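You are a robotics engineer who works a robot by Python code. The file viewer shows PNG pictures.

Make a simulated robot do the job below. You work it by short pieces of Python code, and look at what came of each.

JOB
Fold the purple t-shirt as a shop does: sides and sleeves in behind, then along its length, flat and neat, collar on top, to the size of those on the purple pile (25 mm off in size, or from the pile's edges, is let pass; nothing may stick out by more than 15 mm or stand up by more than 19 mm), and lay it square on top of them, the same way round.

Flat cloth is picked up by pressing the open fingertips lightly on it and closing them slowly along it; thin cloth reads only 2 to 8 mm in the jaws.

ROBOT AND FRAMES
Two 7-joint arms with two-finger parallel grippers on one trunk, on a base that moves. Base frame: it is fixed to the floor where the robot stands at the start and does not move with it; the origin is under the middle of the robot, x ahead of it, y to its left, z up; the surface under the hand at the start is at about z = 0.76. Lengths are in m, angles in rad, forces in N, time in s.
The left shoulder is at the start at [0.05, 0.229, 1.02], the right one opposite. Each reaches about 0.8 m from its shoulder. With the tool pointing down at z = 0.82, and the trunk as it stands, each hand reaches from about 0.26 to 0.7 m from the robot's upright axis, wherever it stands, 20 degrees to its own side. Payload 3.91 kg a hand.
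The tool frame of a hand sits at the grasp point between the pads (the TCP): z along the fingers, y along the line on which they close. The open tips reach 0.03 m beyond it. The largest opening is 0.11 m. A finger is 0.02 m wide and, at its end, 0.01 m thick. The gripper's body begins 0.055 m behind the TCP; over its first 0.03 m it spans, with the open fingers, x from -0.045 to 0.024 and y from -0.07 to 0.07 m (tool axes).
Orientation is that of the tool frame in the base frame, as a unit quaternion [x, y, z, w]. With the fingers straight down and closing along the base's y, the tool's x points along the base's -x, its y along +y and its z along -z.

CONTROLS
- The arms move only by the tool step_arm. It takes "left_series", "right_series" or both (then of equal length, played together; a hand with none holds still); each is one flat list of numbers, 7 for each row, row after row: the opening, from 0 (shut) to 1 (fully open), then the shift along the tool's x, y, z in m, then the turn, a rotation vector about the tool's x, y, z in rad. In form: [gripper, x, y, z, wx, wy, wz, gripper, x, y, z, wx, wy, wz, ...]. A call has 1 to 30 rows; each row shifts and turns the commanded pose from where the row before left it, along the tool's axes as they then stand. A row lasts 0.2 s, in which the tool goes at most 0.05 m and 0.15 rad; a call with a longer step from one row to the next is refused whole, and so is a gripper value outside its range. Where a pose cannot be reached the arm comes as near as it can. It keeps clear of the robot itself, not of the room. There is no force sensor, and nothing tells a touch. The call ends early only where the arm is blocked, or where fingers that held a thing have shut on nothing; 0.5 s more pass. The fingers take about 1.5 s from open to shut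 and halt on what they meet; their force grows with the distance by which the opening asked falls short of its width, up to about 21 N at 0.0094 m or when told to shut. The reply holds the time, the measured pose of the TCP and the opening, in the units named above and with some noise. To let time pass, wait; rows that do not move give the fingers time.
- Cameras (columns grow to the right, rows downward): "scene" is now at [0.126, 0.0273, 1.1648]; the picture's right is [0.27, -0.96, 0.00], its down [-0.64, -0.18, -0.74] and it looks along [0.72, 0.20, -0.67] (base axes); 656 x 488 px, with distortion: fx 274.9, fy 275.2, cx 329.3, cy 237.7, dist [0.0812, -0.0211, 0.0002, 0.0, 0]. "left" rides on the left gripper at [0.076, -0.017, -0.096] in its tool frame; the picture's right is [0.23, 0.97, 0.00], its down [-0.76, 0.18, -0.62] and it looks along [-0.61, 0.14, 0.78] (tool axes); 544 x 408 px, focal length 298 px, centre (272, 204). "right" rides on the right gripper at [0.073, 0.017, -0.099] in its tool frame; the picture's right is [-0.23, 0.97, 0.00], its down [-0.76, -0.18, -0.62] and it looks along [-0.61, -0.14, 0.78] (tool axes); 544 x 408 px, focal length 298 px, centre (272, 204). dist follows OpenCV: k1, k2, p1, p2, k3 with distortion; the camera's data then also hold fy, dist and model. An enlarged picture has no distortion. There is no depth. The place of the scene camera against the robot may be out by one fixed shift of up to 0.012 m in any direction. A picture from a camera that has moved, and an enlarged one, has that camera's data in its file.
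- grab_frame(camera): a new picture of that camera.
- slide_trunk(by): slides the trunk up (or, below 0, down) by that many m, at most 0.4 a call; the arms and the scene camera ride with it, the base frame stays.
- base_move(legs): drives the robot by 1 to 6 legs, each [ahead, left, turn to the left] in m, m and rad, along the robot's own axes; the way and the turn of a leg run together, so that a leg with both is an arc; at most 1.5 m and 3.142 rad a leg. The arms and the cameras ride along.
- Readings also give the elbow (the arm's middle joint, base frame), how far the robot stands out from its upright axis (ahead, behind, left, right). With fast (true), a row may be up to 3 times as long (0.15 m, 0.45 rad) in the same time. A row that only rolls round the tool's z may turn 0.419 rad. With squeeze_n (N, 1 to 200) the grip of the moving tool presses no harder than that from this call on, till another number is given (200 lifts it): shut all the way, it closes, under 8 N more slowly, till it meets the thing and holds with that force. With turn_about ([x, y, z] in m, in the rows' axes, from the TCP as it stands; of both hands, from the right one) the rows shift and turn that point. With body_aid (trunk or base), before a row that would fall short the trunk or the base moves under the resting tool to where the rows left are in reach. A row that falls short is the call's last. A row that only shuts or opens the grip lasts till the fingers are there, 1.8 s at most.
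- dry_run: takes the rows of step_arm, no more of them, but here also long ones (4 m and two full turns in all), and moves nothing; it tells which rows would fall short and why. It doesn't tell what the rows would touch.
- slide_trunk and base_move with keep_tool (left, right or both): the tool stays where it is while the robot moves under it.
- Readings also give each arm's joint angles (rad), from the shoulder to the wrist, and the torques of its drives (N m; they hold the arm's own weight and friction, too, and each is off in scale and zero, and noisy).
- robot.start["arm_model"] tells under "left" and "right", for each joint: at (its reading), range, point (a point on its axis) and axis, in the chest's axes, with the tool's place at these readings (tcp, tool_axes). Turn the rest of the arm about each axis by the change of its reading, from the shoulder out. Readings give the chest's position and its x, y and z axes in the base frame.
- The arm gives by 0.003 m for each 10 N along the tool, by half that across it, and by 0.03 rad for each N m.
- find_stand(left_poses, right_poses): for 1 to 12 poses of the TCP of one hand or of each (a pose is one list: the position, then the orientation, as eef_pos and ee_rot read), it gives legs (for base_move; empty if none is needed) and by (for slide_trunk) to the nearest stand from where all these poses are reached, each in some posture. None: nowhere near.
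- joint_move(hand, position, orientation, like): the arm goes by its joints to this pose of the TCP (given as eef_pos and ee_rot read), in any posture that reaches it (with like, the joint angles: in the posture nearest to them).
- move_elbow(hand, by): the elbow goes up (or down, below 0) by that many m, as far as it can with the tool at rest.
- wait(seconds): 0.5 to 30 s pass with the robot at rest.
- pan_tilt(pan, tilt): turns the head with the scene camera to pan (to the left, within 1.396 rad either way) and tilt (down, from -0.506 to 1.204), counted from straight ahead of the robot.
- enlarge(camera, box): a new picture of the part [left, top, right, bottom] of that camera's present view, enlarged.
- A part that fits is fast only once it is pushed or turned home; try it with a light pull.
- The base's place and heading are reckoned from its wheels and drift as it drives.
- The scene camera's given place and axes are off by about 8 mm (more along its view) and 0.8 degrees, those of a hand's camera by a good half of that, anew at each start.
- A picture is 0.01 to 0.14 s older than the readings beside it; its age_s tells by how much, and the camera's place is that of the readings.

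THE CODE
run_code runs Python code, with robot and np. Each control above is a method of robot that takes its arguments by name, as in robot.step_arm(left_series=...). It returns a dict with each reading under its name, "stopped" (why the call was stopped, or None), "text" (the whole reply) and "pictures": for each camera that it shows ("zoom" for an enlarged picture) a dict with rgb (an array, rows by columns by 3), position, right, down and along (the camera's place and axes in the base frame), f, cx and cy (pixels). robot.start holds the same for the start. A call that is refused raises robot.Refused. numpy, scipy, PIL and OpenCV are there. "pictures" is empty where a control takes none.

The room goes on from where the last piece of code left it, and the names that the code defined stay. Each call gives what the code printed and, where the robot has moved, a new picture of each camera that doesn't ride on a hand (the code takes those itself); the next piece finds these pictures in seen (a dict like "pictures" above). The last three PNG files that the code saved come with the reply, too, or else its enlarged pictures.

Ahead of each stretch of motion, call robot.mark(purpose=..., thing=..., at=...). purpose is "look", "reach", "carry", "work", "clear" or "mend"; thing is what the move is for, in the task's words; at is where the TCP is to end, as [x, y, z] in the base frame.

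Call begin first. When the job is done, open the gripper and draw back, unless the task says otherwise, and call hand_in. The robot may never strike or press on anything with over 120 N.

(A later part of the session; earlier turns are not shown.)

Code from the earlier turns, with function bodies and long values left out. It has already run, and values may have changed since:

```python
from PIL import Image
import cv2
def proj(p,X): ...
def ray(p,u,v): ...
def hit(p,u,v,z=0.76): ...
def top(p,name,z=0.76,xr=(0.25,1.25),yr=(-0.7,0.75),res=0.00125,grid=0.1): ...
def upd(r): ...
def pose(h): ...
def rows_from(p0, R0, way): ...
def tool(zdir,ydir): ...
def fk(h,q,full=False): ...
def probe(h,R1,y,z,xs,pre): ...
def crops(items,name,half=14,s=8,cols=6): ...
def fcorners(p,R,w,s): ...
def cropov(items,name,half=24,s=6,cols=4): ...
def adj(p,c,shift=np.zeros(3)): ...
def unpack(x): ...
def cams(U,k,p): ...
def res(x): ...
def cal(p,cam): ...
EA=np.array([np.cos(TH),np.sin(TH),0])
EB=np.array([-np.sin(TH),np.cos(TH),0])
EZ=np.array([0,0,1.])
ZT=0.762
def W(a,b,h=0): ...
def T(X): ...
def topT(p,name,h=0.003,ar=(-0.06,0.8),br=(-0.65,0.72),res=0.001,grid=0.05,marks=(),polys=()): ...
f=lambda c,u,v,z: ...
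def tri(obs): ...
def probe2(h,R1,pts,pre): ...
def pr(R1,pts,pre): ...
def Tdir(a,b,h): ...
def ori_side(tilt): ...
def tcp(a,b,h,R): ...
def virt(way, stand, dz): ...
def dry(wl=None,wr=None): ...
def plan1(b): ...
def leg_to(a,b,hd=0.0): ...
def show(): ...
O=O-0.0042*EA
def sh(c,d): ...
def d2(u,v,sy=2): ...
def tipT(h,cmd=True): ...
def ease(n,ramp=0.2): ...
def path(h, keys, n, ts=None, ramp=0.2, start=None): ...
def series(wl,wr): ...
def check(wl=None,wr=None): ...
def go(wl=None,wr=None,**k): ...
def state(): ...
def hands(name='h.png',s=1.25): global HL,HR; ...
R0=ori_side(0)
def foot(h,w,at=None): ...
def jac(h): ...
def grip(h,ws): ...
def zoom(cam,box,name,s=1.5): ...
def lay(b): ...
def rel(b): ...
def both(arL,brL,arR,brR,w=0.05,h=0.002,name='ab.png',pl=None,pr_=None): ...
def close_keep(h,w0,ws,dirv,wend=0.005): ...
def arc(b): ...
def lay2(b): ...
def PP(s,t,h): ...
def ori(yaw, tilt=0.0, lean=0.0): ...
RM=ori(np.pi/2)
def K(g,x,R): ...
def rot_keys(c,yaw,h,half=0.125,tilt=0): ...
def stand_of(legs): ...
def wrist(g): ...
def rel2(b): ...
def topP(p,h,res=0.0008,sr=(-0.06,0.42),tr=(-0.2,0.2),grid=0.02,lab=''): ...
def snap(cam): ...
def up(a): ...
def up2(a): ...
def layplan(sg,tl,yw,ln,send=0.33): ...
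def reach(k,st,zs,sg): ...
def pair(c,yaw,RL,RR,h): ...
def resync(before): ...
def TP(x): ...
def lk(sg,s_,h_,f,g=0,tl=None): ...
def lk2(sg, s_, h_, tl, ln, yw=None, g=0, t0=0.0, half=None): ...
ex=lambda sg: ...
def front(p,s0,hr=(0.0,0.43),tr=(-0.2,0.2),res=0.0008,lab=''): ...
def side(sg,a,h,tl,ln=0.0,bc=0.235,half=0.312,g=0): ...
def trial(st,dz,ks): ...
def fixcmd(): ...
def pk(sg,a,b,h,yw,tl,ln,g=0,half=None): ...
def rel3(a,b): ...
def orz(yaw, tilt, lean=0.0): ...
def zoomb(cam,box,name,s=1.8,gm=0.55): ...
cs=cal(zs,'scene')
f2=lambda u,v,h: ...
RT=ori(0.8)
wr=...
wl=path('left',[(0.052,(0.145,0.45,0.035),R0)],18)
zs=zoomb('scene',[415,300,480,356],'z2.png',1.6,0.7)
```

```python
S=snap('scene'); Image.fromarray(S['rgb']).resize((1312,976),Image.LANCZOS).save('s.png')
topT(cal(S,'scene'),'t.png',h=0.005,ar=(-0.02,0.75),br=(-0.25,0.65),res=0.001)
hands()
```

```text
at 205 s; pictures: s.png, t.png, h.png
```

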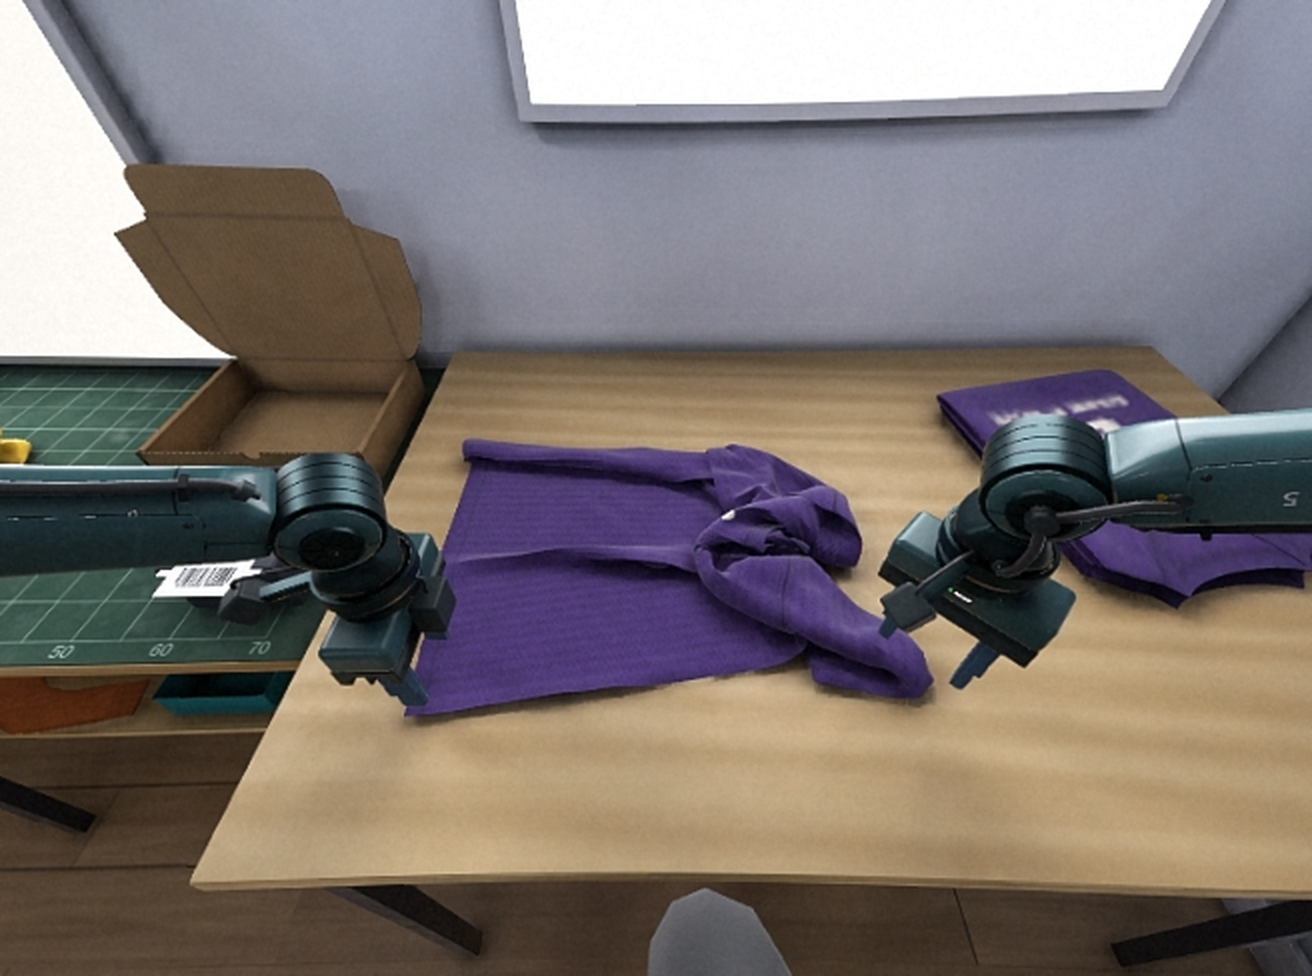

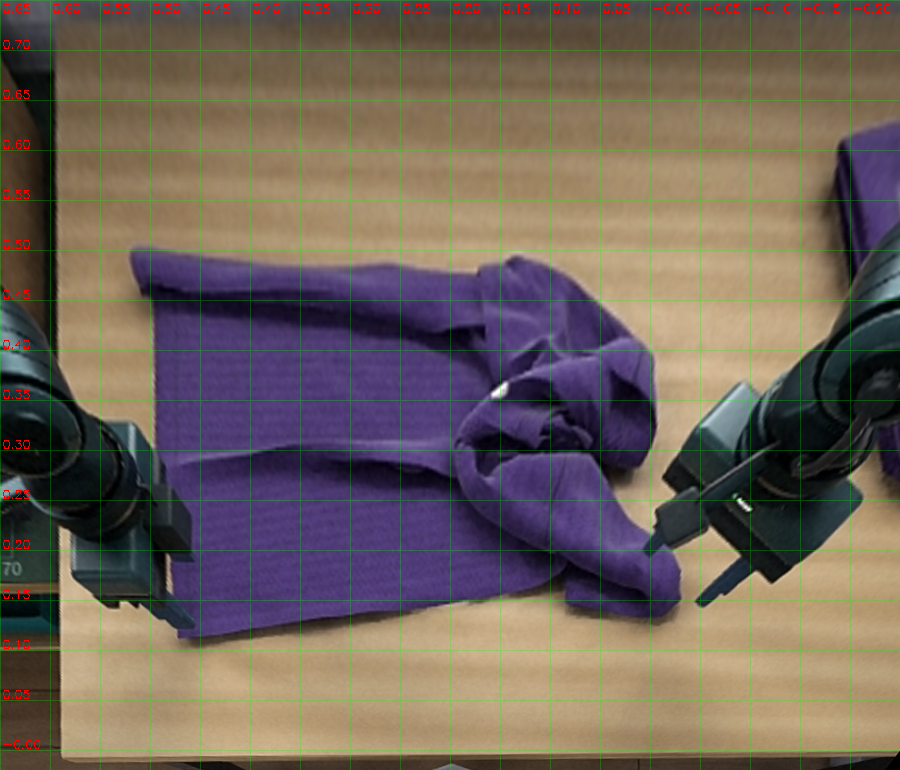

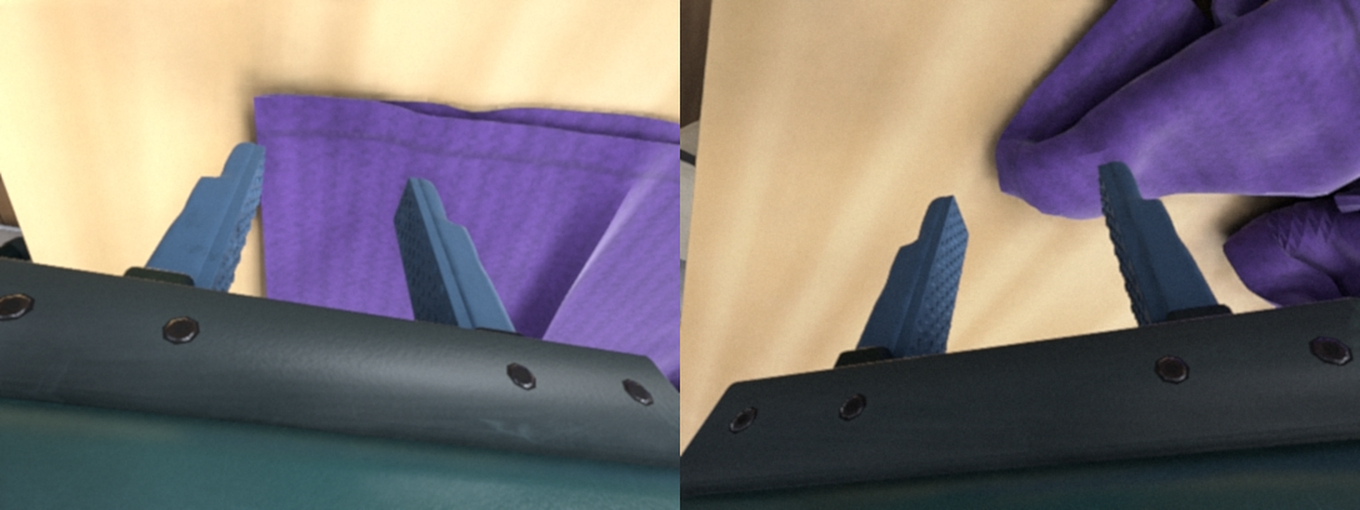

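```python
Z=zoomb('scene',[325,205,485,365],'z1.png',1.6,0.7)
Z2=zoomb('right',[230,0,544,260],'z2.png',1.6,0.8)
```

```text
at 205 s; pictures: z1.png, z2.png
```

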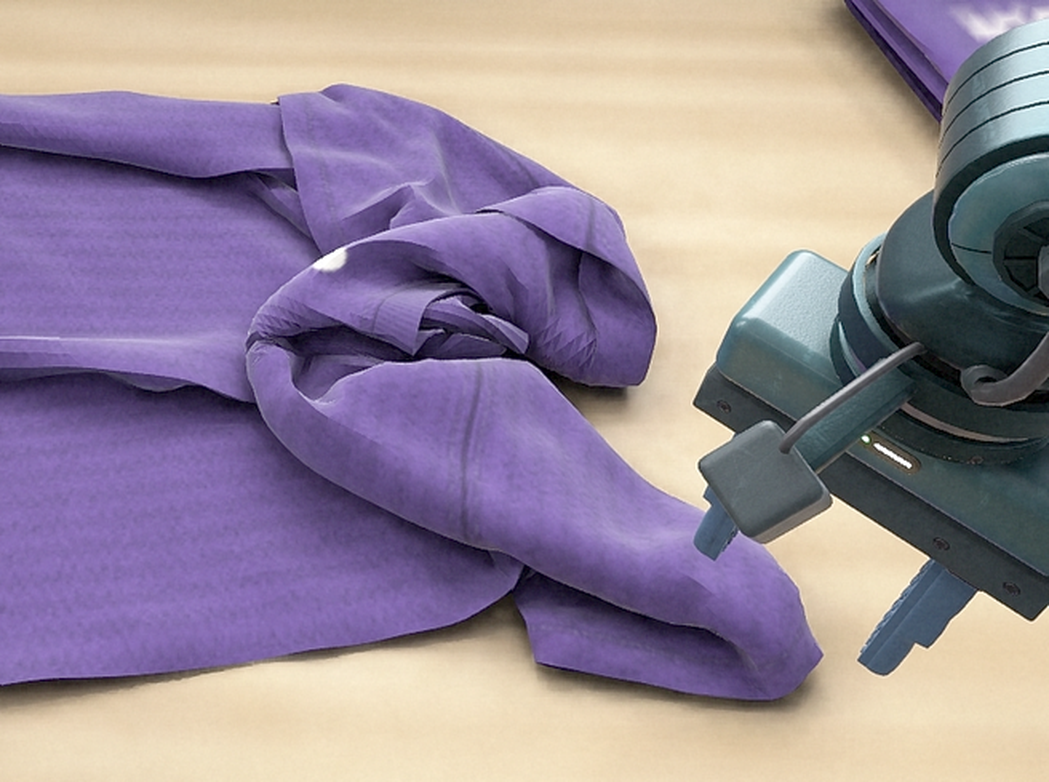

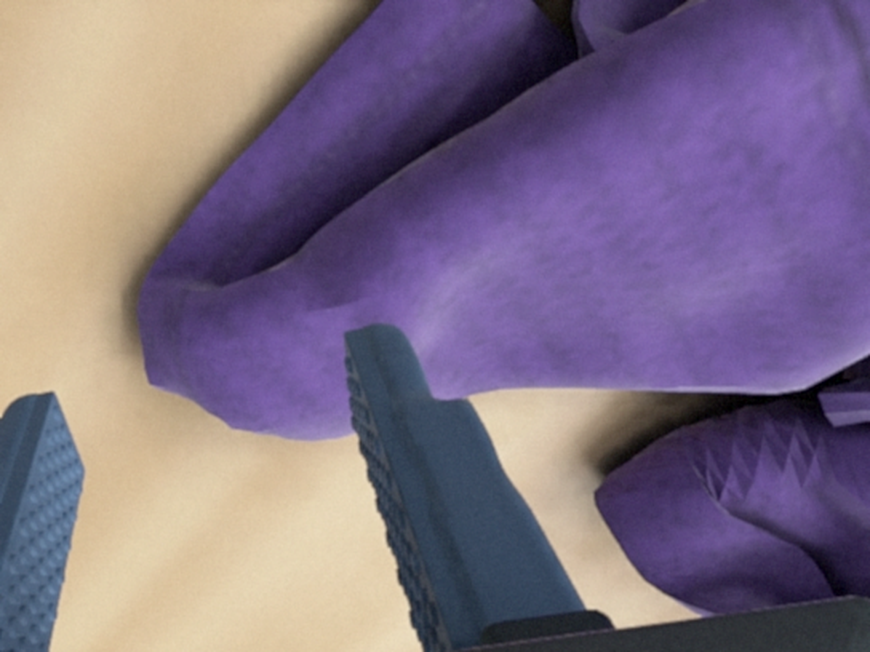

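```python
cZ=cal(Z,'scene'); cZ2=cal(Z2,'right')
def t2(p1,p2):
    X,e=tri([(cZ,np.array(p1)/1.6),(cZ2,np.array(p2)/1.6)]); return T(X).round(4),e
print('edge corner',t2((530,362),(805,390)))
print('tip',t2((822,655),(150,383)))
print('lobe',t2((640,384),(595,492)))
for p in [(480,360),(530,362),(560,392),(600,438),(660,490),(330,385),(465,470),(475,545)]:
    print(p,[T(hit(cZ,p[0]/1.6,p[1]/1.6,ZT+h))[:2].round(3).tolist() for h in (0.02,0.035,0.05)])
for p in [(805,390),(700,390),(600,388),(500,390),(440,400)]:
    print('R',p,[T(hit(cZ2,p[0]/1.6,p[1]/1.6,ZT+h))[:2].round(3).tolist() for h in (0.02,0.035,0.05)])
```

```text
edge corner (array([0.2764, 0.0672, 0.032 ]), [array([ 1.2, -1.9]), array([-0.8, -4.2])])
tip (array([ 0.157 , -0.0379, -0.0085]), [array([ 0.1, -0. ]), array([ 0. , -0.1])])
lobe (array([0.2696, 0.0175, 0.0236]), [array([ 0.6, -0.6]), array([ 0.1, -1.4])])
(480, 360) [[0.285, 0.087], [0.273, 0.092], [0.262, 0.096]]
(530, 362) [[0.284, 0.064], [0.272, 0.069], [0.261, 0.074]]
(560, 392) [[0.267, 0.054], [0.256, 0.059], [0.246, 0.064]]
(600, 438) [[0.242, 0.041], [0.232, 0.047], [0.222, 0.052]]
(660, 490) [[0.216, 0.021], [0.207, 0.027], [0.198, 0.033]]
(330, 385) [[0.27, 0.158], [0.259, 0.16], [0.248, 0.162]]
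(465, 470) [[0.226, 0.103], [0.216, 0.107], [0.207, 0.111]]
(475, 545) [[0.19, 0.104], [0.181, 0.108], [0.173, 0.112]]
R (805, 390) [[0.291, 0.067], [0.275, 0.066], [0.259, 0.066]]
R (700, 390) [[0.269, 0.052], [0.255, 0.053], [0.241, 0.054]]
R (600, 388) [[0.247, 0.038], [0.235, 0.04], [0.223, 0.042]]
R (500, 390) [[0.226, 0.024], [0.216, 0.027], [0.206, 0.031]]
R (440, 400) [[0.216, 0.013], [0.206, 0.018], [0.197, 0.022]]
at 205 s; pictures: none, as the robot has not moved
```

```python
PL1=(0.228,0.462); RL1=ori(0.15); PR1=(0.181,0.006); RR1=ori(0.7)
print((ori(0).inv()*R0).magnitude())
kl=K(0.05,(*PL1,0),RL1); kr=K(0.05,(*PR1,0),RR1)
topT(cal(HL,'left'),'a.png',h=0.002,ar=(0.08,0.32),br=(0.36,0.54),res=0.0003,grid=0.02,polys=foot('left',0.05,kl))
topT(cal(HR,'right'),'b.png',h=0.018,ar=(0.08,0.32),br=(-0.08,0.12),res=0.0003,grid=0.02,polys=foot('right',0.05,kr))
topT(cal(Z,'scene'),'c.png',h=0.018,ar=(0.08,0.32),br=(-0.08,0.12),res=0.0003,grid=0.02,polys=foot('right',0.05,kr))
```

```text
0.0
at 205 s; pictures: a.png, b.png, c.png
```

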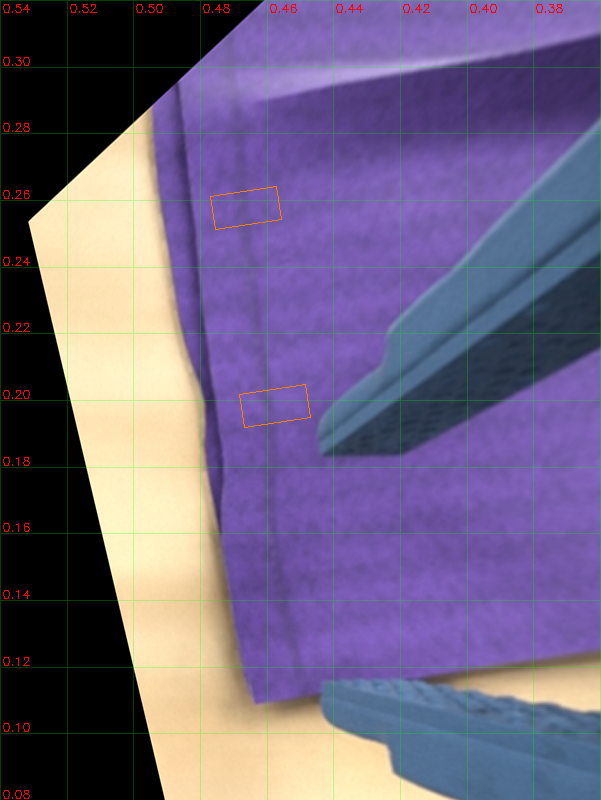

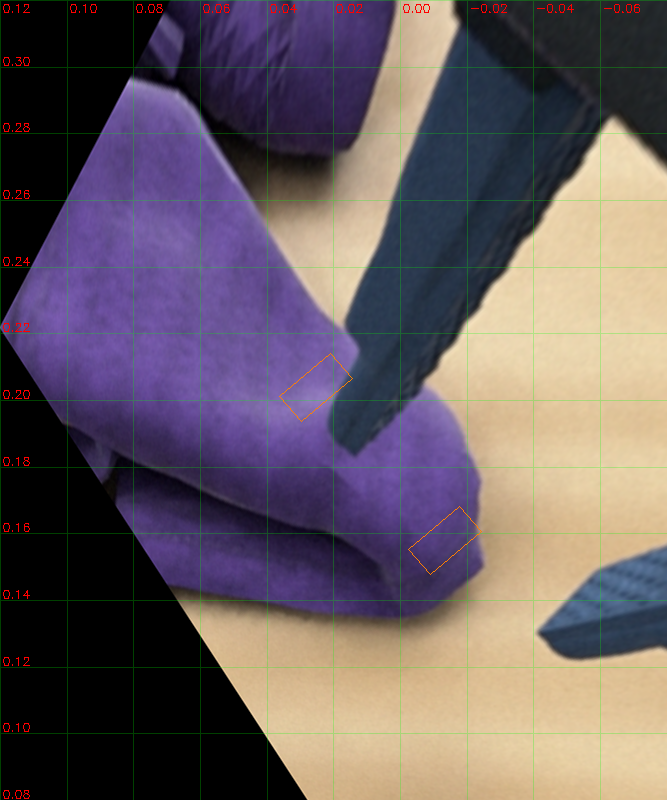

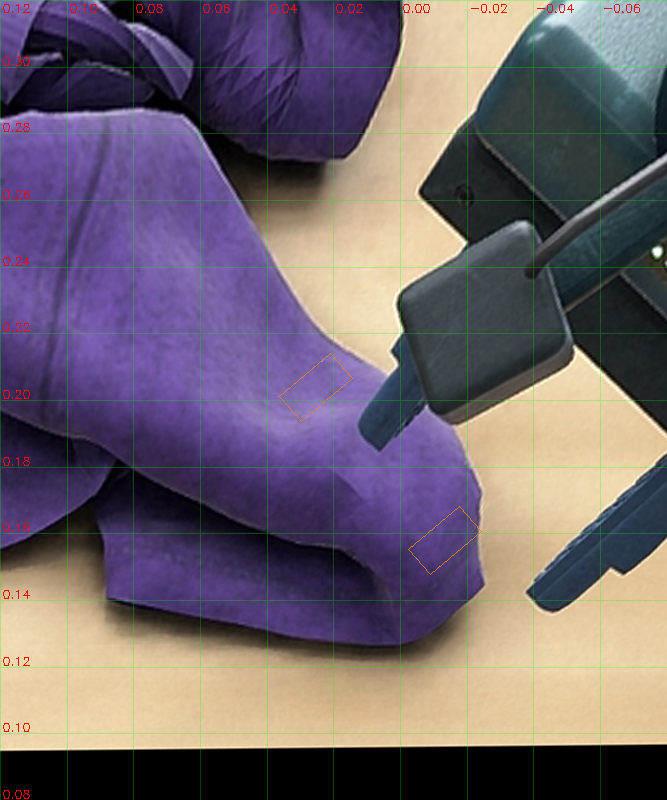

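```python
PR1=(0.178,0.005)
robot.mark(purpose="mend",thing="purple t-shirt",at=[float(x) for x in tcp(*PR1,0,RR1)])
wl=path('left',[(0.05,(0.215,0.461,0.028),RL1),(0.05,(*PL1,0.0),RL1)],6)
wr=path('right',[(0.05,(0.176,0.004,0.042),RR1),(0.05,(*PR1,0.001),RR1)],6)
ws=[0.045,0.040,0.035,0.030,0.025,0.020,0.015,0.010,0.0,0.0]
wl+= [(w/0.11,wl[-1][1],wl[-1][2]) for w in [0.05]+ws]; wr+=[(w/0.11,wr[-1][1],wr[-1][2]) for w in [0.05]+ws]
if check(wl,wr): go(wl,wr)
state(); hands()
```

```text
left_series 17 max step 0.0217 0.04
right_series 17 max step 0.0176 0.037
every row is in reach
left cmd [0.228 0.462 0.   ] meas [0.2295 0.4618 0.0031] dR [-0.003  0.002 -0.005] w 0.0037 q [1.403, 0.742, -1.925, 1.56, 1.435, -1.105, -0.545] tau [10.36, 1.38, 4.25, 0.69, 0.24, 0.04, -0.02]
right cmd [0.178 0.005 0.001] meas [0.1785 0.0055 0.0035] dR [-0.002  0.001  0.001] w 0.0065 q [1.562, 0.759, -2.176, 1.785, -1.724, 0.976, -1.19] tau [10.72, -0.21, 3.12, 0.73, 0.15, -0.15, 0.03]
at 215 s; pictures: scene, h.png
```

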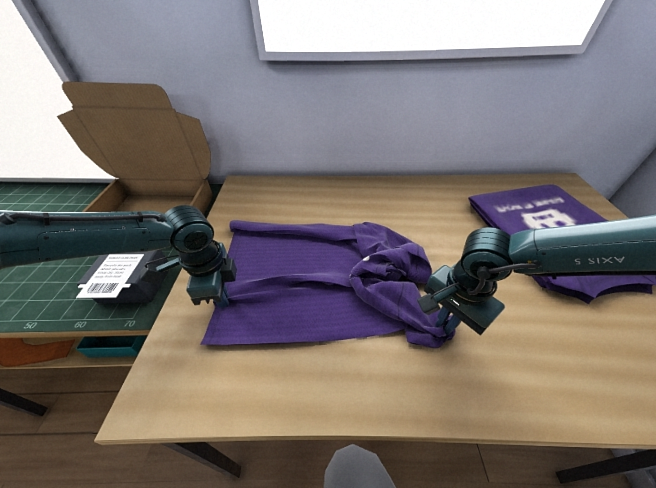

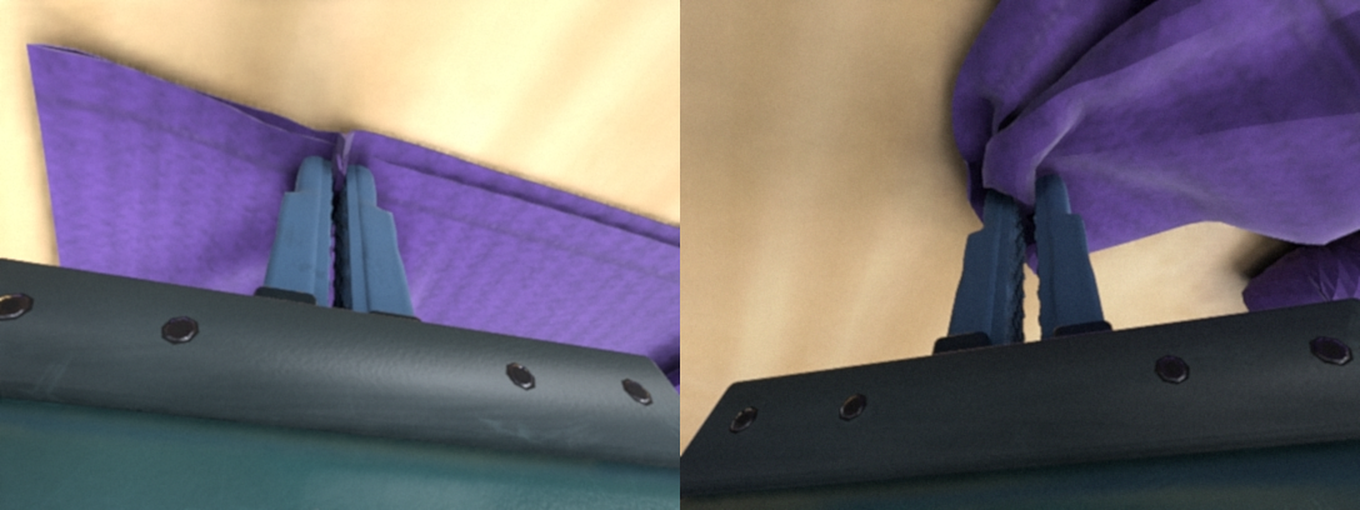

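```python
def lift1(aT,hT,tl):
    wl=path('left',[(0,(0.27,0.475,0.14),ori(0.1,0.3)),(0,(0.36,0.49,0.40),ori(0.03,0.7*tl)),(0,(aT,0.492,hT+0.05),ori(0,tl))],22)
    wr=path('right',[(0,(0.23,-0.02,0.14),ori(0.45,0.3)),(0,(0.35,-0.04,0.37),ori(0.15,0.7*tl)),(0,(aT,-0.04,hT),ori(0,tl))],22)
    return wl,wr
for aT,hT,tl in [(0.46,0.62,1.1),(0.5,0.62,1.25),(0.5,0.58,1.2),(0.53,0.55,1.3)]:
    wl,wr=lift1(aT,hT,tl); print(aT,hT,tl); check(wl,wr)
    print([round(float(np.linalg.norm((a[1]+a[2].apply([0,0,.03]))-(b[1]+b[2].apply([0,0,.03])))),3) for a,b in zip(wl,wr)][::3])
```

```text
0.46 0.62 1.1
left_series 22 max step 0.038 0.075
right_series 22 max step 0.0371 0.089
every row is in reach
[0.462, 0.483, 0.504, 0.522, 0.531, 0.533, 0.534, 0.534]
0.5 0.62 1.25
left_series 22 max step 0.0393 0.079
right_series 22 max step 0.0384 0.092
every row is in reach
[0.463, 0.484, 0.505, 0.523, 0.531, 0.533, 0.534, 0.534]
0.5 0.58 1.2
left_series 22 max step 0.0369 0.074
right_series 22 max step 0.036 0.088
every row is in reach
[0.462, 0.483, 0.504, 0.521, 0.531, 0.533, 0.534, 0.534]
0.53 0.55 1.3
left_series 22 max step 0.037 0.079
right_series 22 max step 0.0362 0.089
every row is in reach
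[0.462, 0.483, 0.504, 0.521, 0.531, 0.533, 0.534, 0.534]
at 215 s; pictures: scene
```

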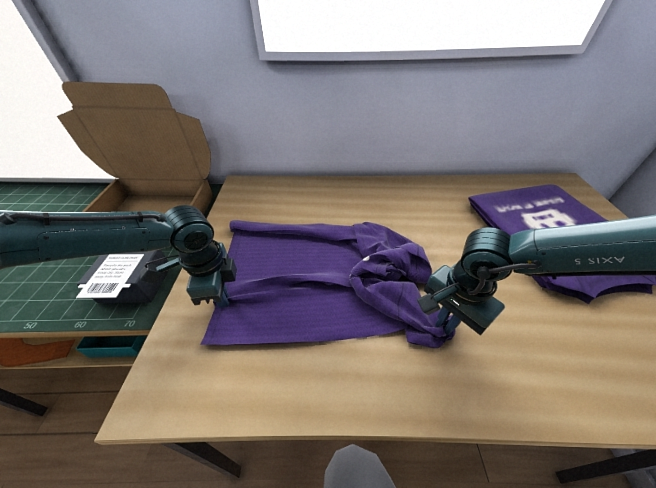

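```python
wl=path('left',[(0,(0.27,0.465,0.14),ori(0.1,0.3)),(0,(0.37,0.46,0.40),ori(0.03,0.84)),(0,(0.5,0.46,0.67),ori(0,1.2))],22)
wr=path('right',[(0,(0.23,-0.03,0.14),ori(0.45,0.3)),(0,(0.36,-0.065,0.37),ori(0.15,0.84)),(0,(0.5,-0.072,0.62),ori(0,1.2))],22)
robot.mark(purpose="mend",thing="purple t-shirt",at=[float(x) for x in wr[-1][1]])
if check(wl,wr): go(wl,wr)
state(); S=snap('scene'); Image.fromarray(S['rgb']).resize((1312,976),Image.LANCZOS).save('s.png'); hands()
```

```text
left_series 22 max step 0.0389 0.077
right_series 22 max step 0.0383 0.091
every row is in reach
left cmd [0.5  0.46 0.67] meas [0.499  0.4577 0.6704] dR [-0.006  0.009  0.002] w 0.0037 q [2.166, 0.291, -1.513, 0.599, 1.314, -1.025, -1.211] tau [16.13, 1.04, 3.35, -0.35, -0.5, 1.0, -0.01]
right cmd [ 0.5   -0.072  0.62 ] meas [ 0.5    -0.0695  0.6195] dR [-0.003  0.001 -0.004] w 0.0047 q [2.155, 0.545, -1.679, 0.866, -1.738, 0.909, -1.166] tau [17.21, -2.07, 4.51, -1.9, -0.43, -0.91, -0.01]
at 221 s; pictures: scene, s.png, h.png
```

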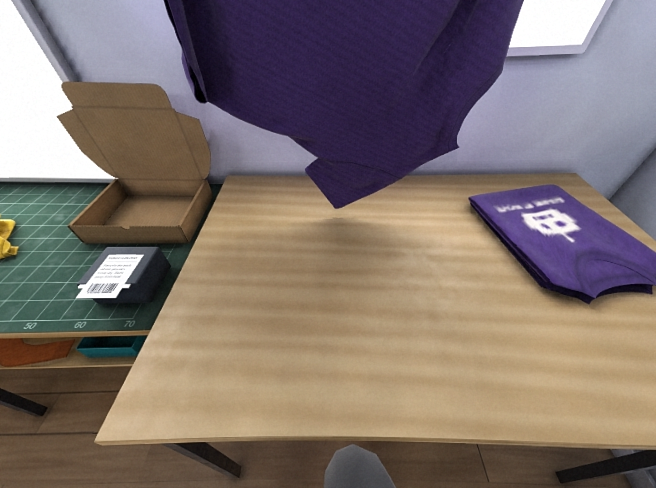

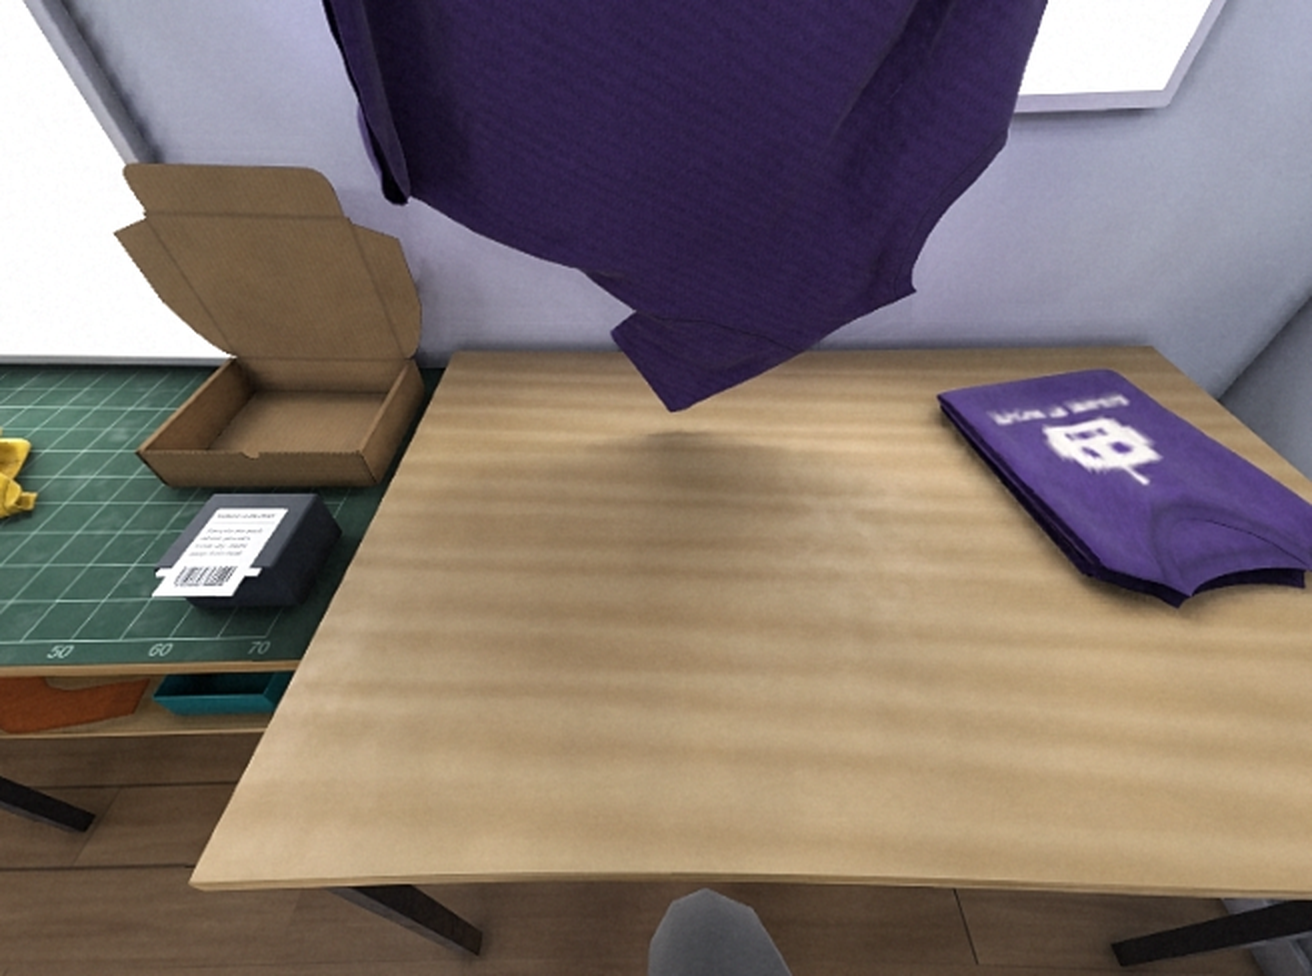

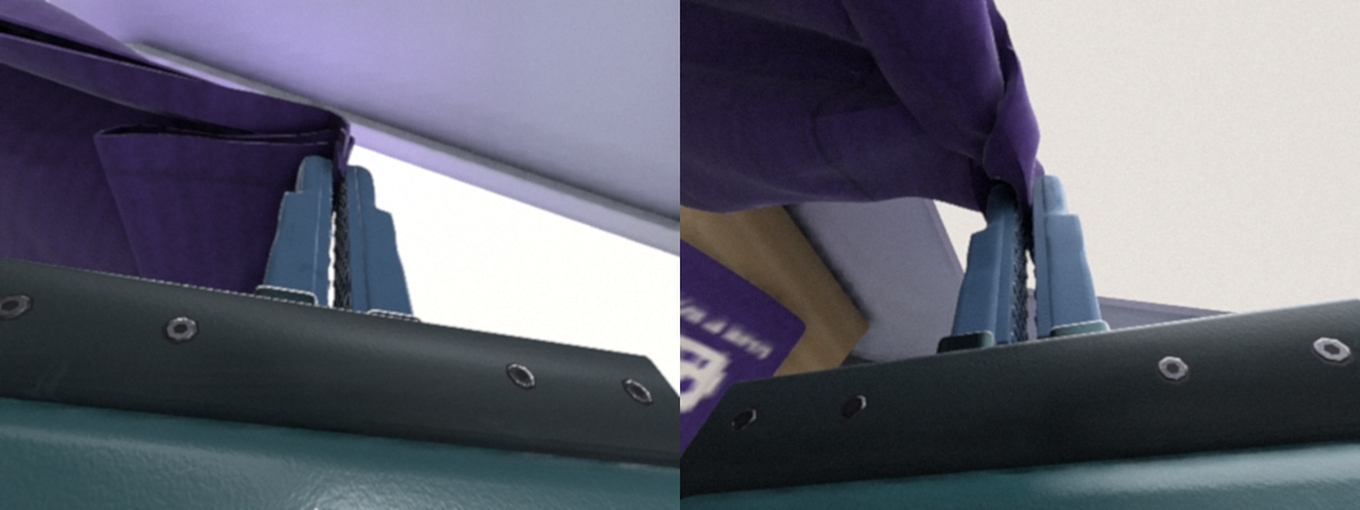

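```python
def vertT(p,name,a,br=(-0.25,0.65),hr=(-0.05,0.7),res=0.001,gm=0.6):
    Hs=np.arange(hr[1],hr[0],-res); Bs=np.arange(br[1],br[0],-res)
    Hh,B=np.meshgrid(Hs,Bs,indexing='ij'); X=O+a*EA+B[...,None]*EB+(ZT+Hh[...,None])*EZ
    uv=proj(p,X).astype(np.float32); im=cv2.remap(p['rgb'],uv[...,0],uv[...,1],cv2.INTER_CUBIC); im=(255*(im/255.)**gm).astype(np.uint8)
    px=lambda h,b:(int(round((br[1]-b)/res)),int(round((hr[1]-h)/res))); ov=im.copy()
    gh=np.arange(np.ceil(hr[0]/0.05)*0.05,hr[1],0.05); gb=np.arange(np.ceil(br[0]/0.05)*0.05,br[1],0.05)
    for h in gh: cv2.line(ov,px(h,br[1]),px(h,br[0]),(0,255,0),1)
    for b in gb: cv2.line(ov,px(hr[0],b),px(hr[1],b),(0,255,0),1)
    im=cv2.addWeighted(ov,0.25,im,0.75,0)
    for h in gh: cv2.putText(im,f'{h:.2f}',(2,px(h,0)[1]-2),0,0.4,(255,0,0),1)
    for b in gb: cv2.putText(im,f'{b:.2f}',(px(0,b)[0]+2,12),0,0.4,(255,0,0),1)
    Image.fromarray(im).save(name)
vertT(cal(S,'scene'),'v.png',0.505)
```

```text
at 221 s; pictures: v.png
```

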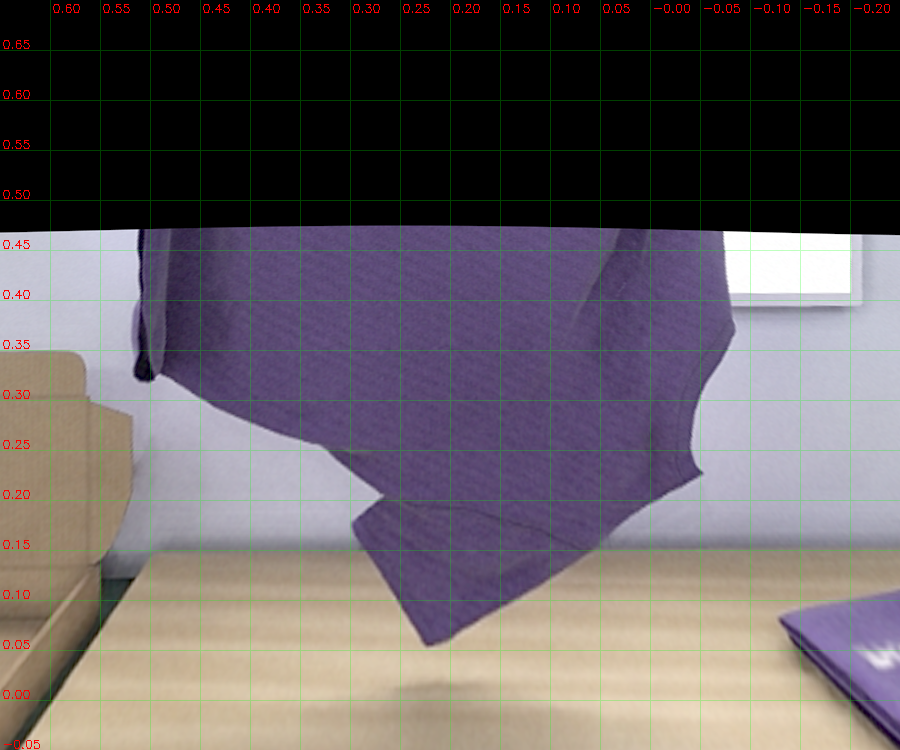

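```python
def lay3(b,dh):
    return [(0,(0.52,b,0.52+dh),ori(0,1.2)),(0,(0.505,b,0.44+dh),ori(0,1.1)),(0,(0.38,b,0.325+dh),ori(0,0.85)),(0,(0.22,b,0.175+dh),ori(0,0.6)),(0,(0.07,b,0.025+dh),ori(0,0.42))]
wl=path('left',lay3(0.452,0.05),28); wr=path('right',lay3(-0.062,0.0),28)
robot.mark(purpose="mend",thing="purple t-shirt",at=[float(x) for x in wr[-1][1]])
if check(wl,wr): go(wl,wr)
state(); S=snap('scene'); Image.fromarray(S['rgb']).resize((1312,976),Image.LANCZOS).save('s.png')
topT(cal(S,'scene'),'t.png',h=0.005,ar=(-0.02,0.75),br=(-0.25,0.65),res=0.001); hands()
```

```text
left_series 28 max step 0.0326 0.046
right_series 28 max step 0.0326 0.046
left hand would fall short: row 25, 26, 28 (row 25: joint 4 at its end (1 is at the shoulder); short by 0.016 m and 0.017 rad; the last pose is in reach with the trunk moved by 0.05 m; with body_aid the robot looks for a place from which the rows are in reach)
left cmd [0.5  0.46 0.67] meas [0.499  0.4577 0.6704] dR [-0.006  0.009  0.002] w 0.0037 q [2.166, 0.291, -1.513, 0.599, 1.314, -1.025, -1.211] tau [16.13, 1.04, 3.35, -0.35, -0.5, 1.0, -0.01]
right cmd [ 0.5   -0.072  0.62 ] meas [ 0.5    -0.0695  0.6195] dR [-0.003  0.001 -0.004] w 0.0047 q [2.155, 0.545, -1.679, 0.866, -1.738, 0.909, -1.166] tau [17.21, -2.07, 4.51, -1.9, -0.43, -0.91, -0.01]
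at 223 s; pictures: scene, s.png, t.png, h.png
```

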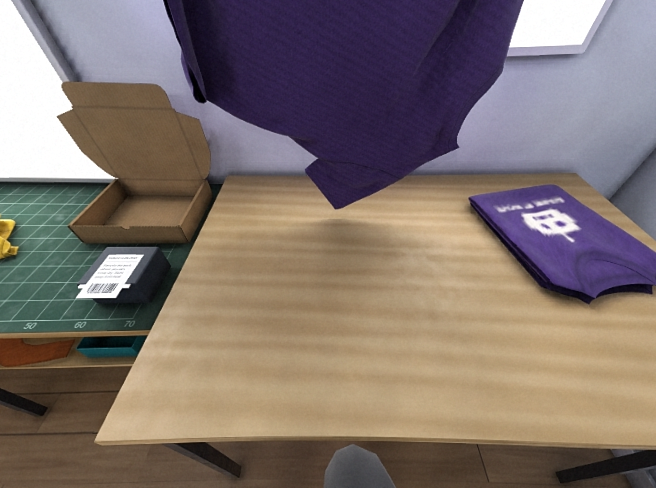

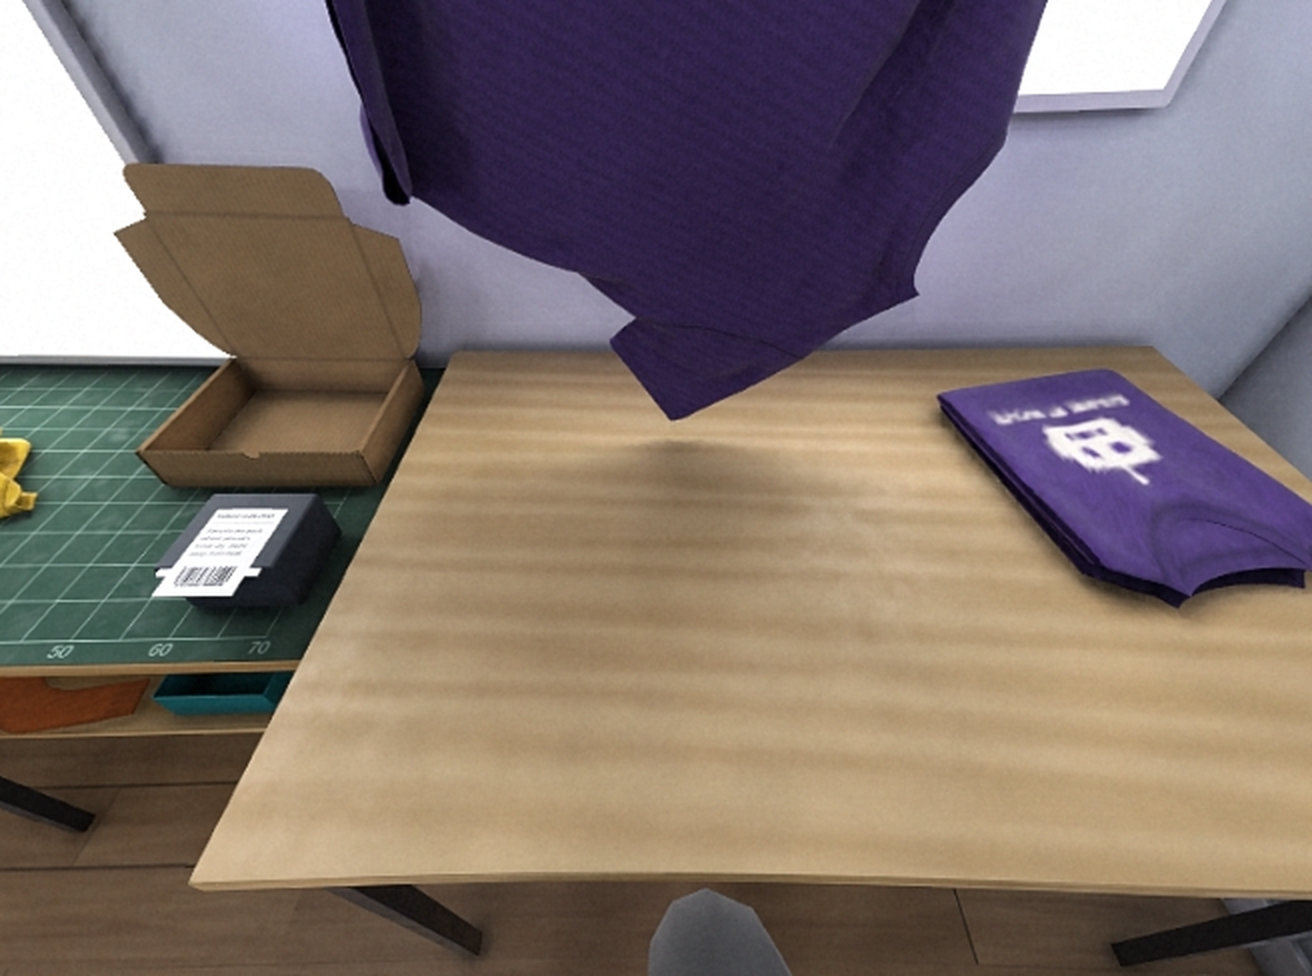

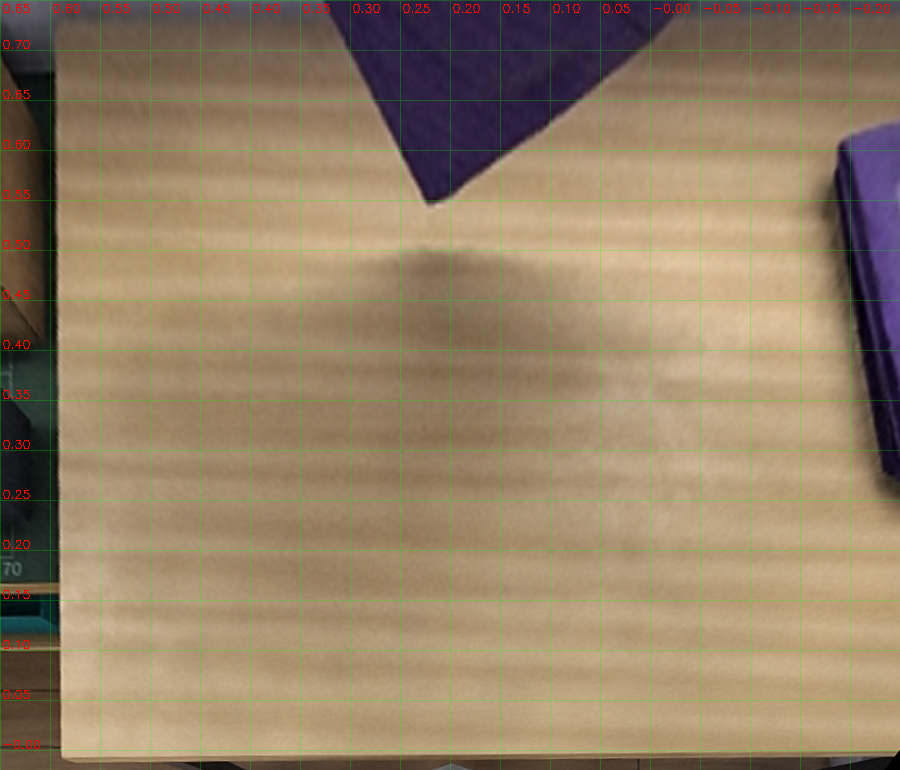

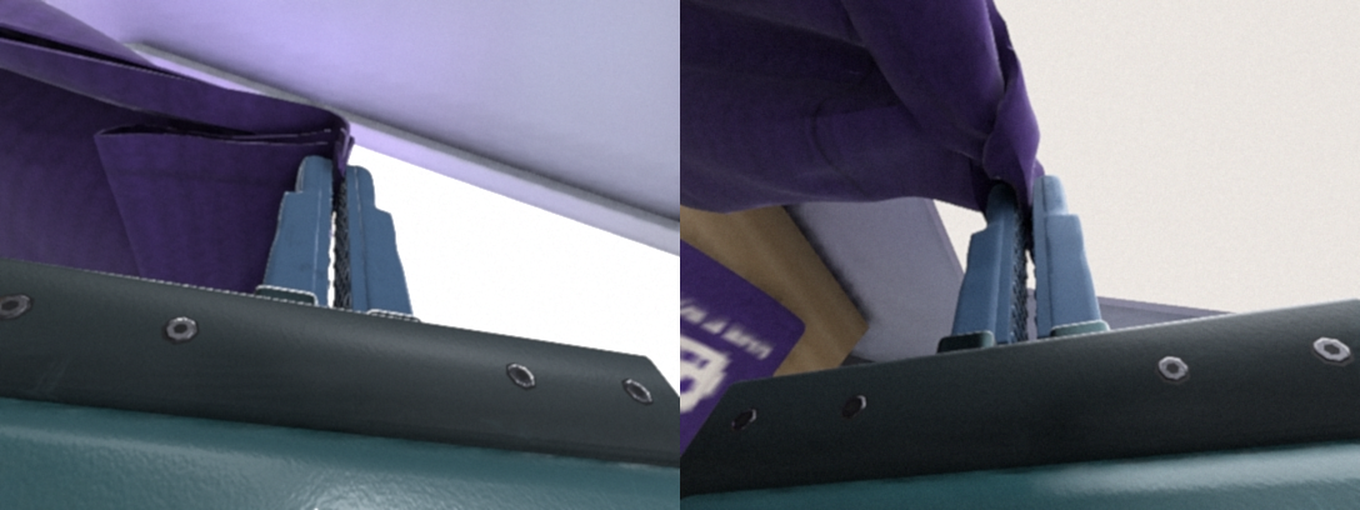

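```python
def lay3(b,dh,ae,he,te):
    return [(0,(0.52,b,0.52+dh),ori(0,1.2)),(0,(0.505,b,0.435+dh),ori(0,1.1)),(0,(0.38,b,0.315+dh),ori(0,0.8)),(0,(0.23,b,0.17+dh),ori(0,0.5)),(0,(ae,b,he),ori(0,te))]
wl=path('left',lay3(0.452,0.05,0.095,0.06,0.3),28); wr=path('right',lay3(-0.062,0.0,0.08,0.022,0.38),28)
if check(wl,wr):
    go(wl,wr)
    state(); S=snap('scene'); Image.fromarray(S['rgb']).resize((1312,976),Image.LANCZOS).save('s.png')
    topT(cal(S,'scene'),'t.png',h=0.005,ar=(-0.02,0.75),br=(-0.25,0.65),res=0.001); hands()
```

```text
left_series 28 max step 0.0331 0.054
right_series 28 max step 0.0334 0.053
every row is in reach
left cmd [0.095 0.452 0.06 ] meas [0.0955 0.451  0.0595] dR [-0.001  0.007 -0.001] w 0.0034 q [1.468, 1.079, -2.065, 2.384, 0.77, -1.194, -0.052] tau [8.28, 1.17, 4.83, 2.04, -0.07, -0.1, -0.08]
right cmd [ 0.08  -0.062  0.022] meas [ 0.081  -0.0622  0.0212] dR [ 0.001  0.    -0.004] w 0.0047 q [1.347, 1.333, -2.152, 2.356, -2.66, 0.988, -0.14] tau [7.27, 2.15, 3.6, 2.85, -0.13, -0.03, -0.04]
at 229 s; pictures: scene, s.png, t.png, h.png
```

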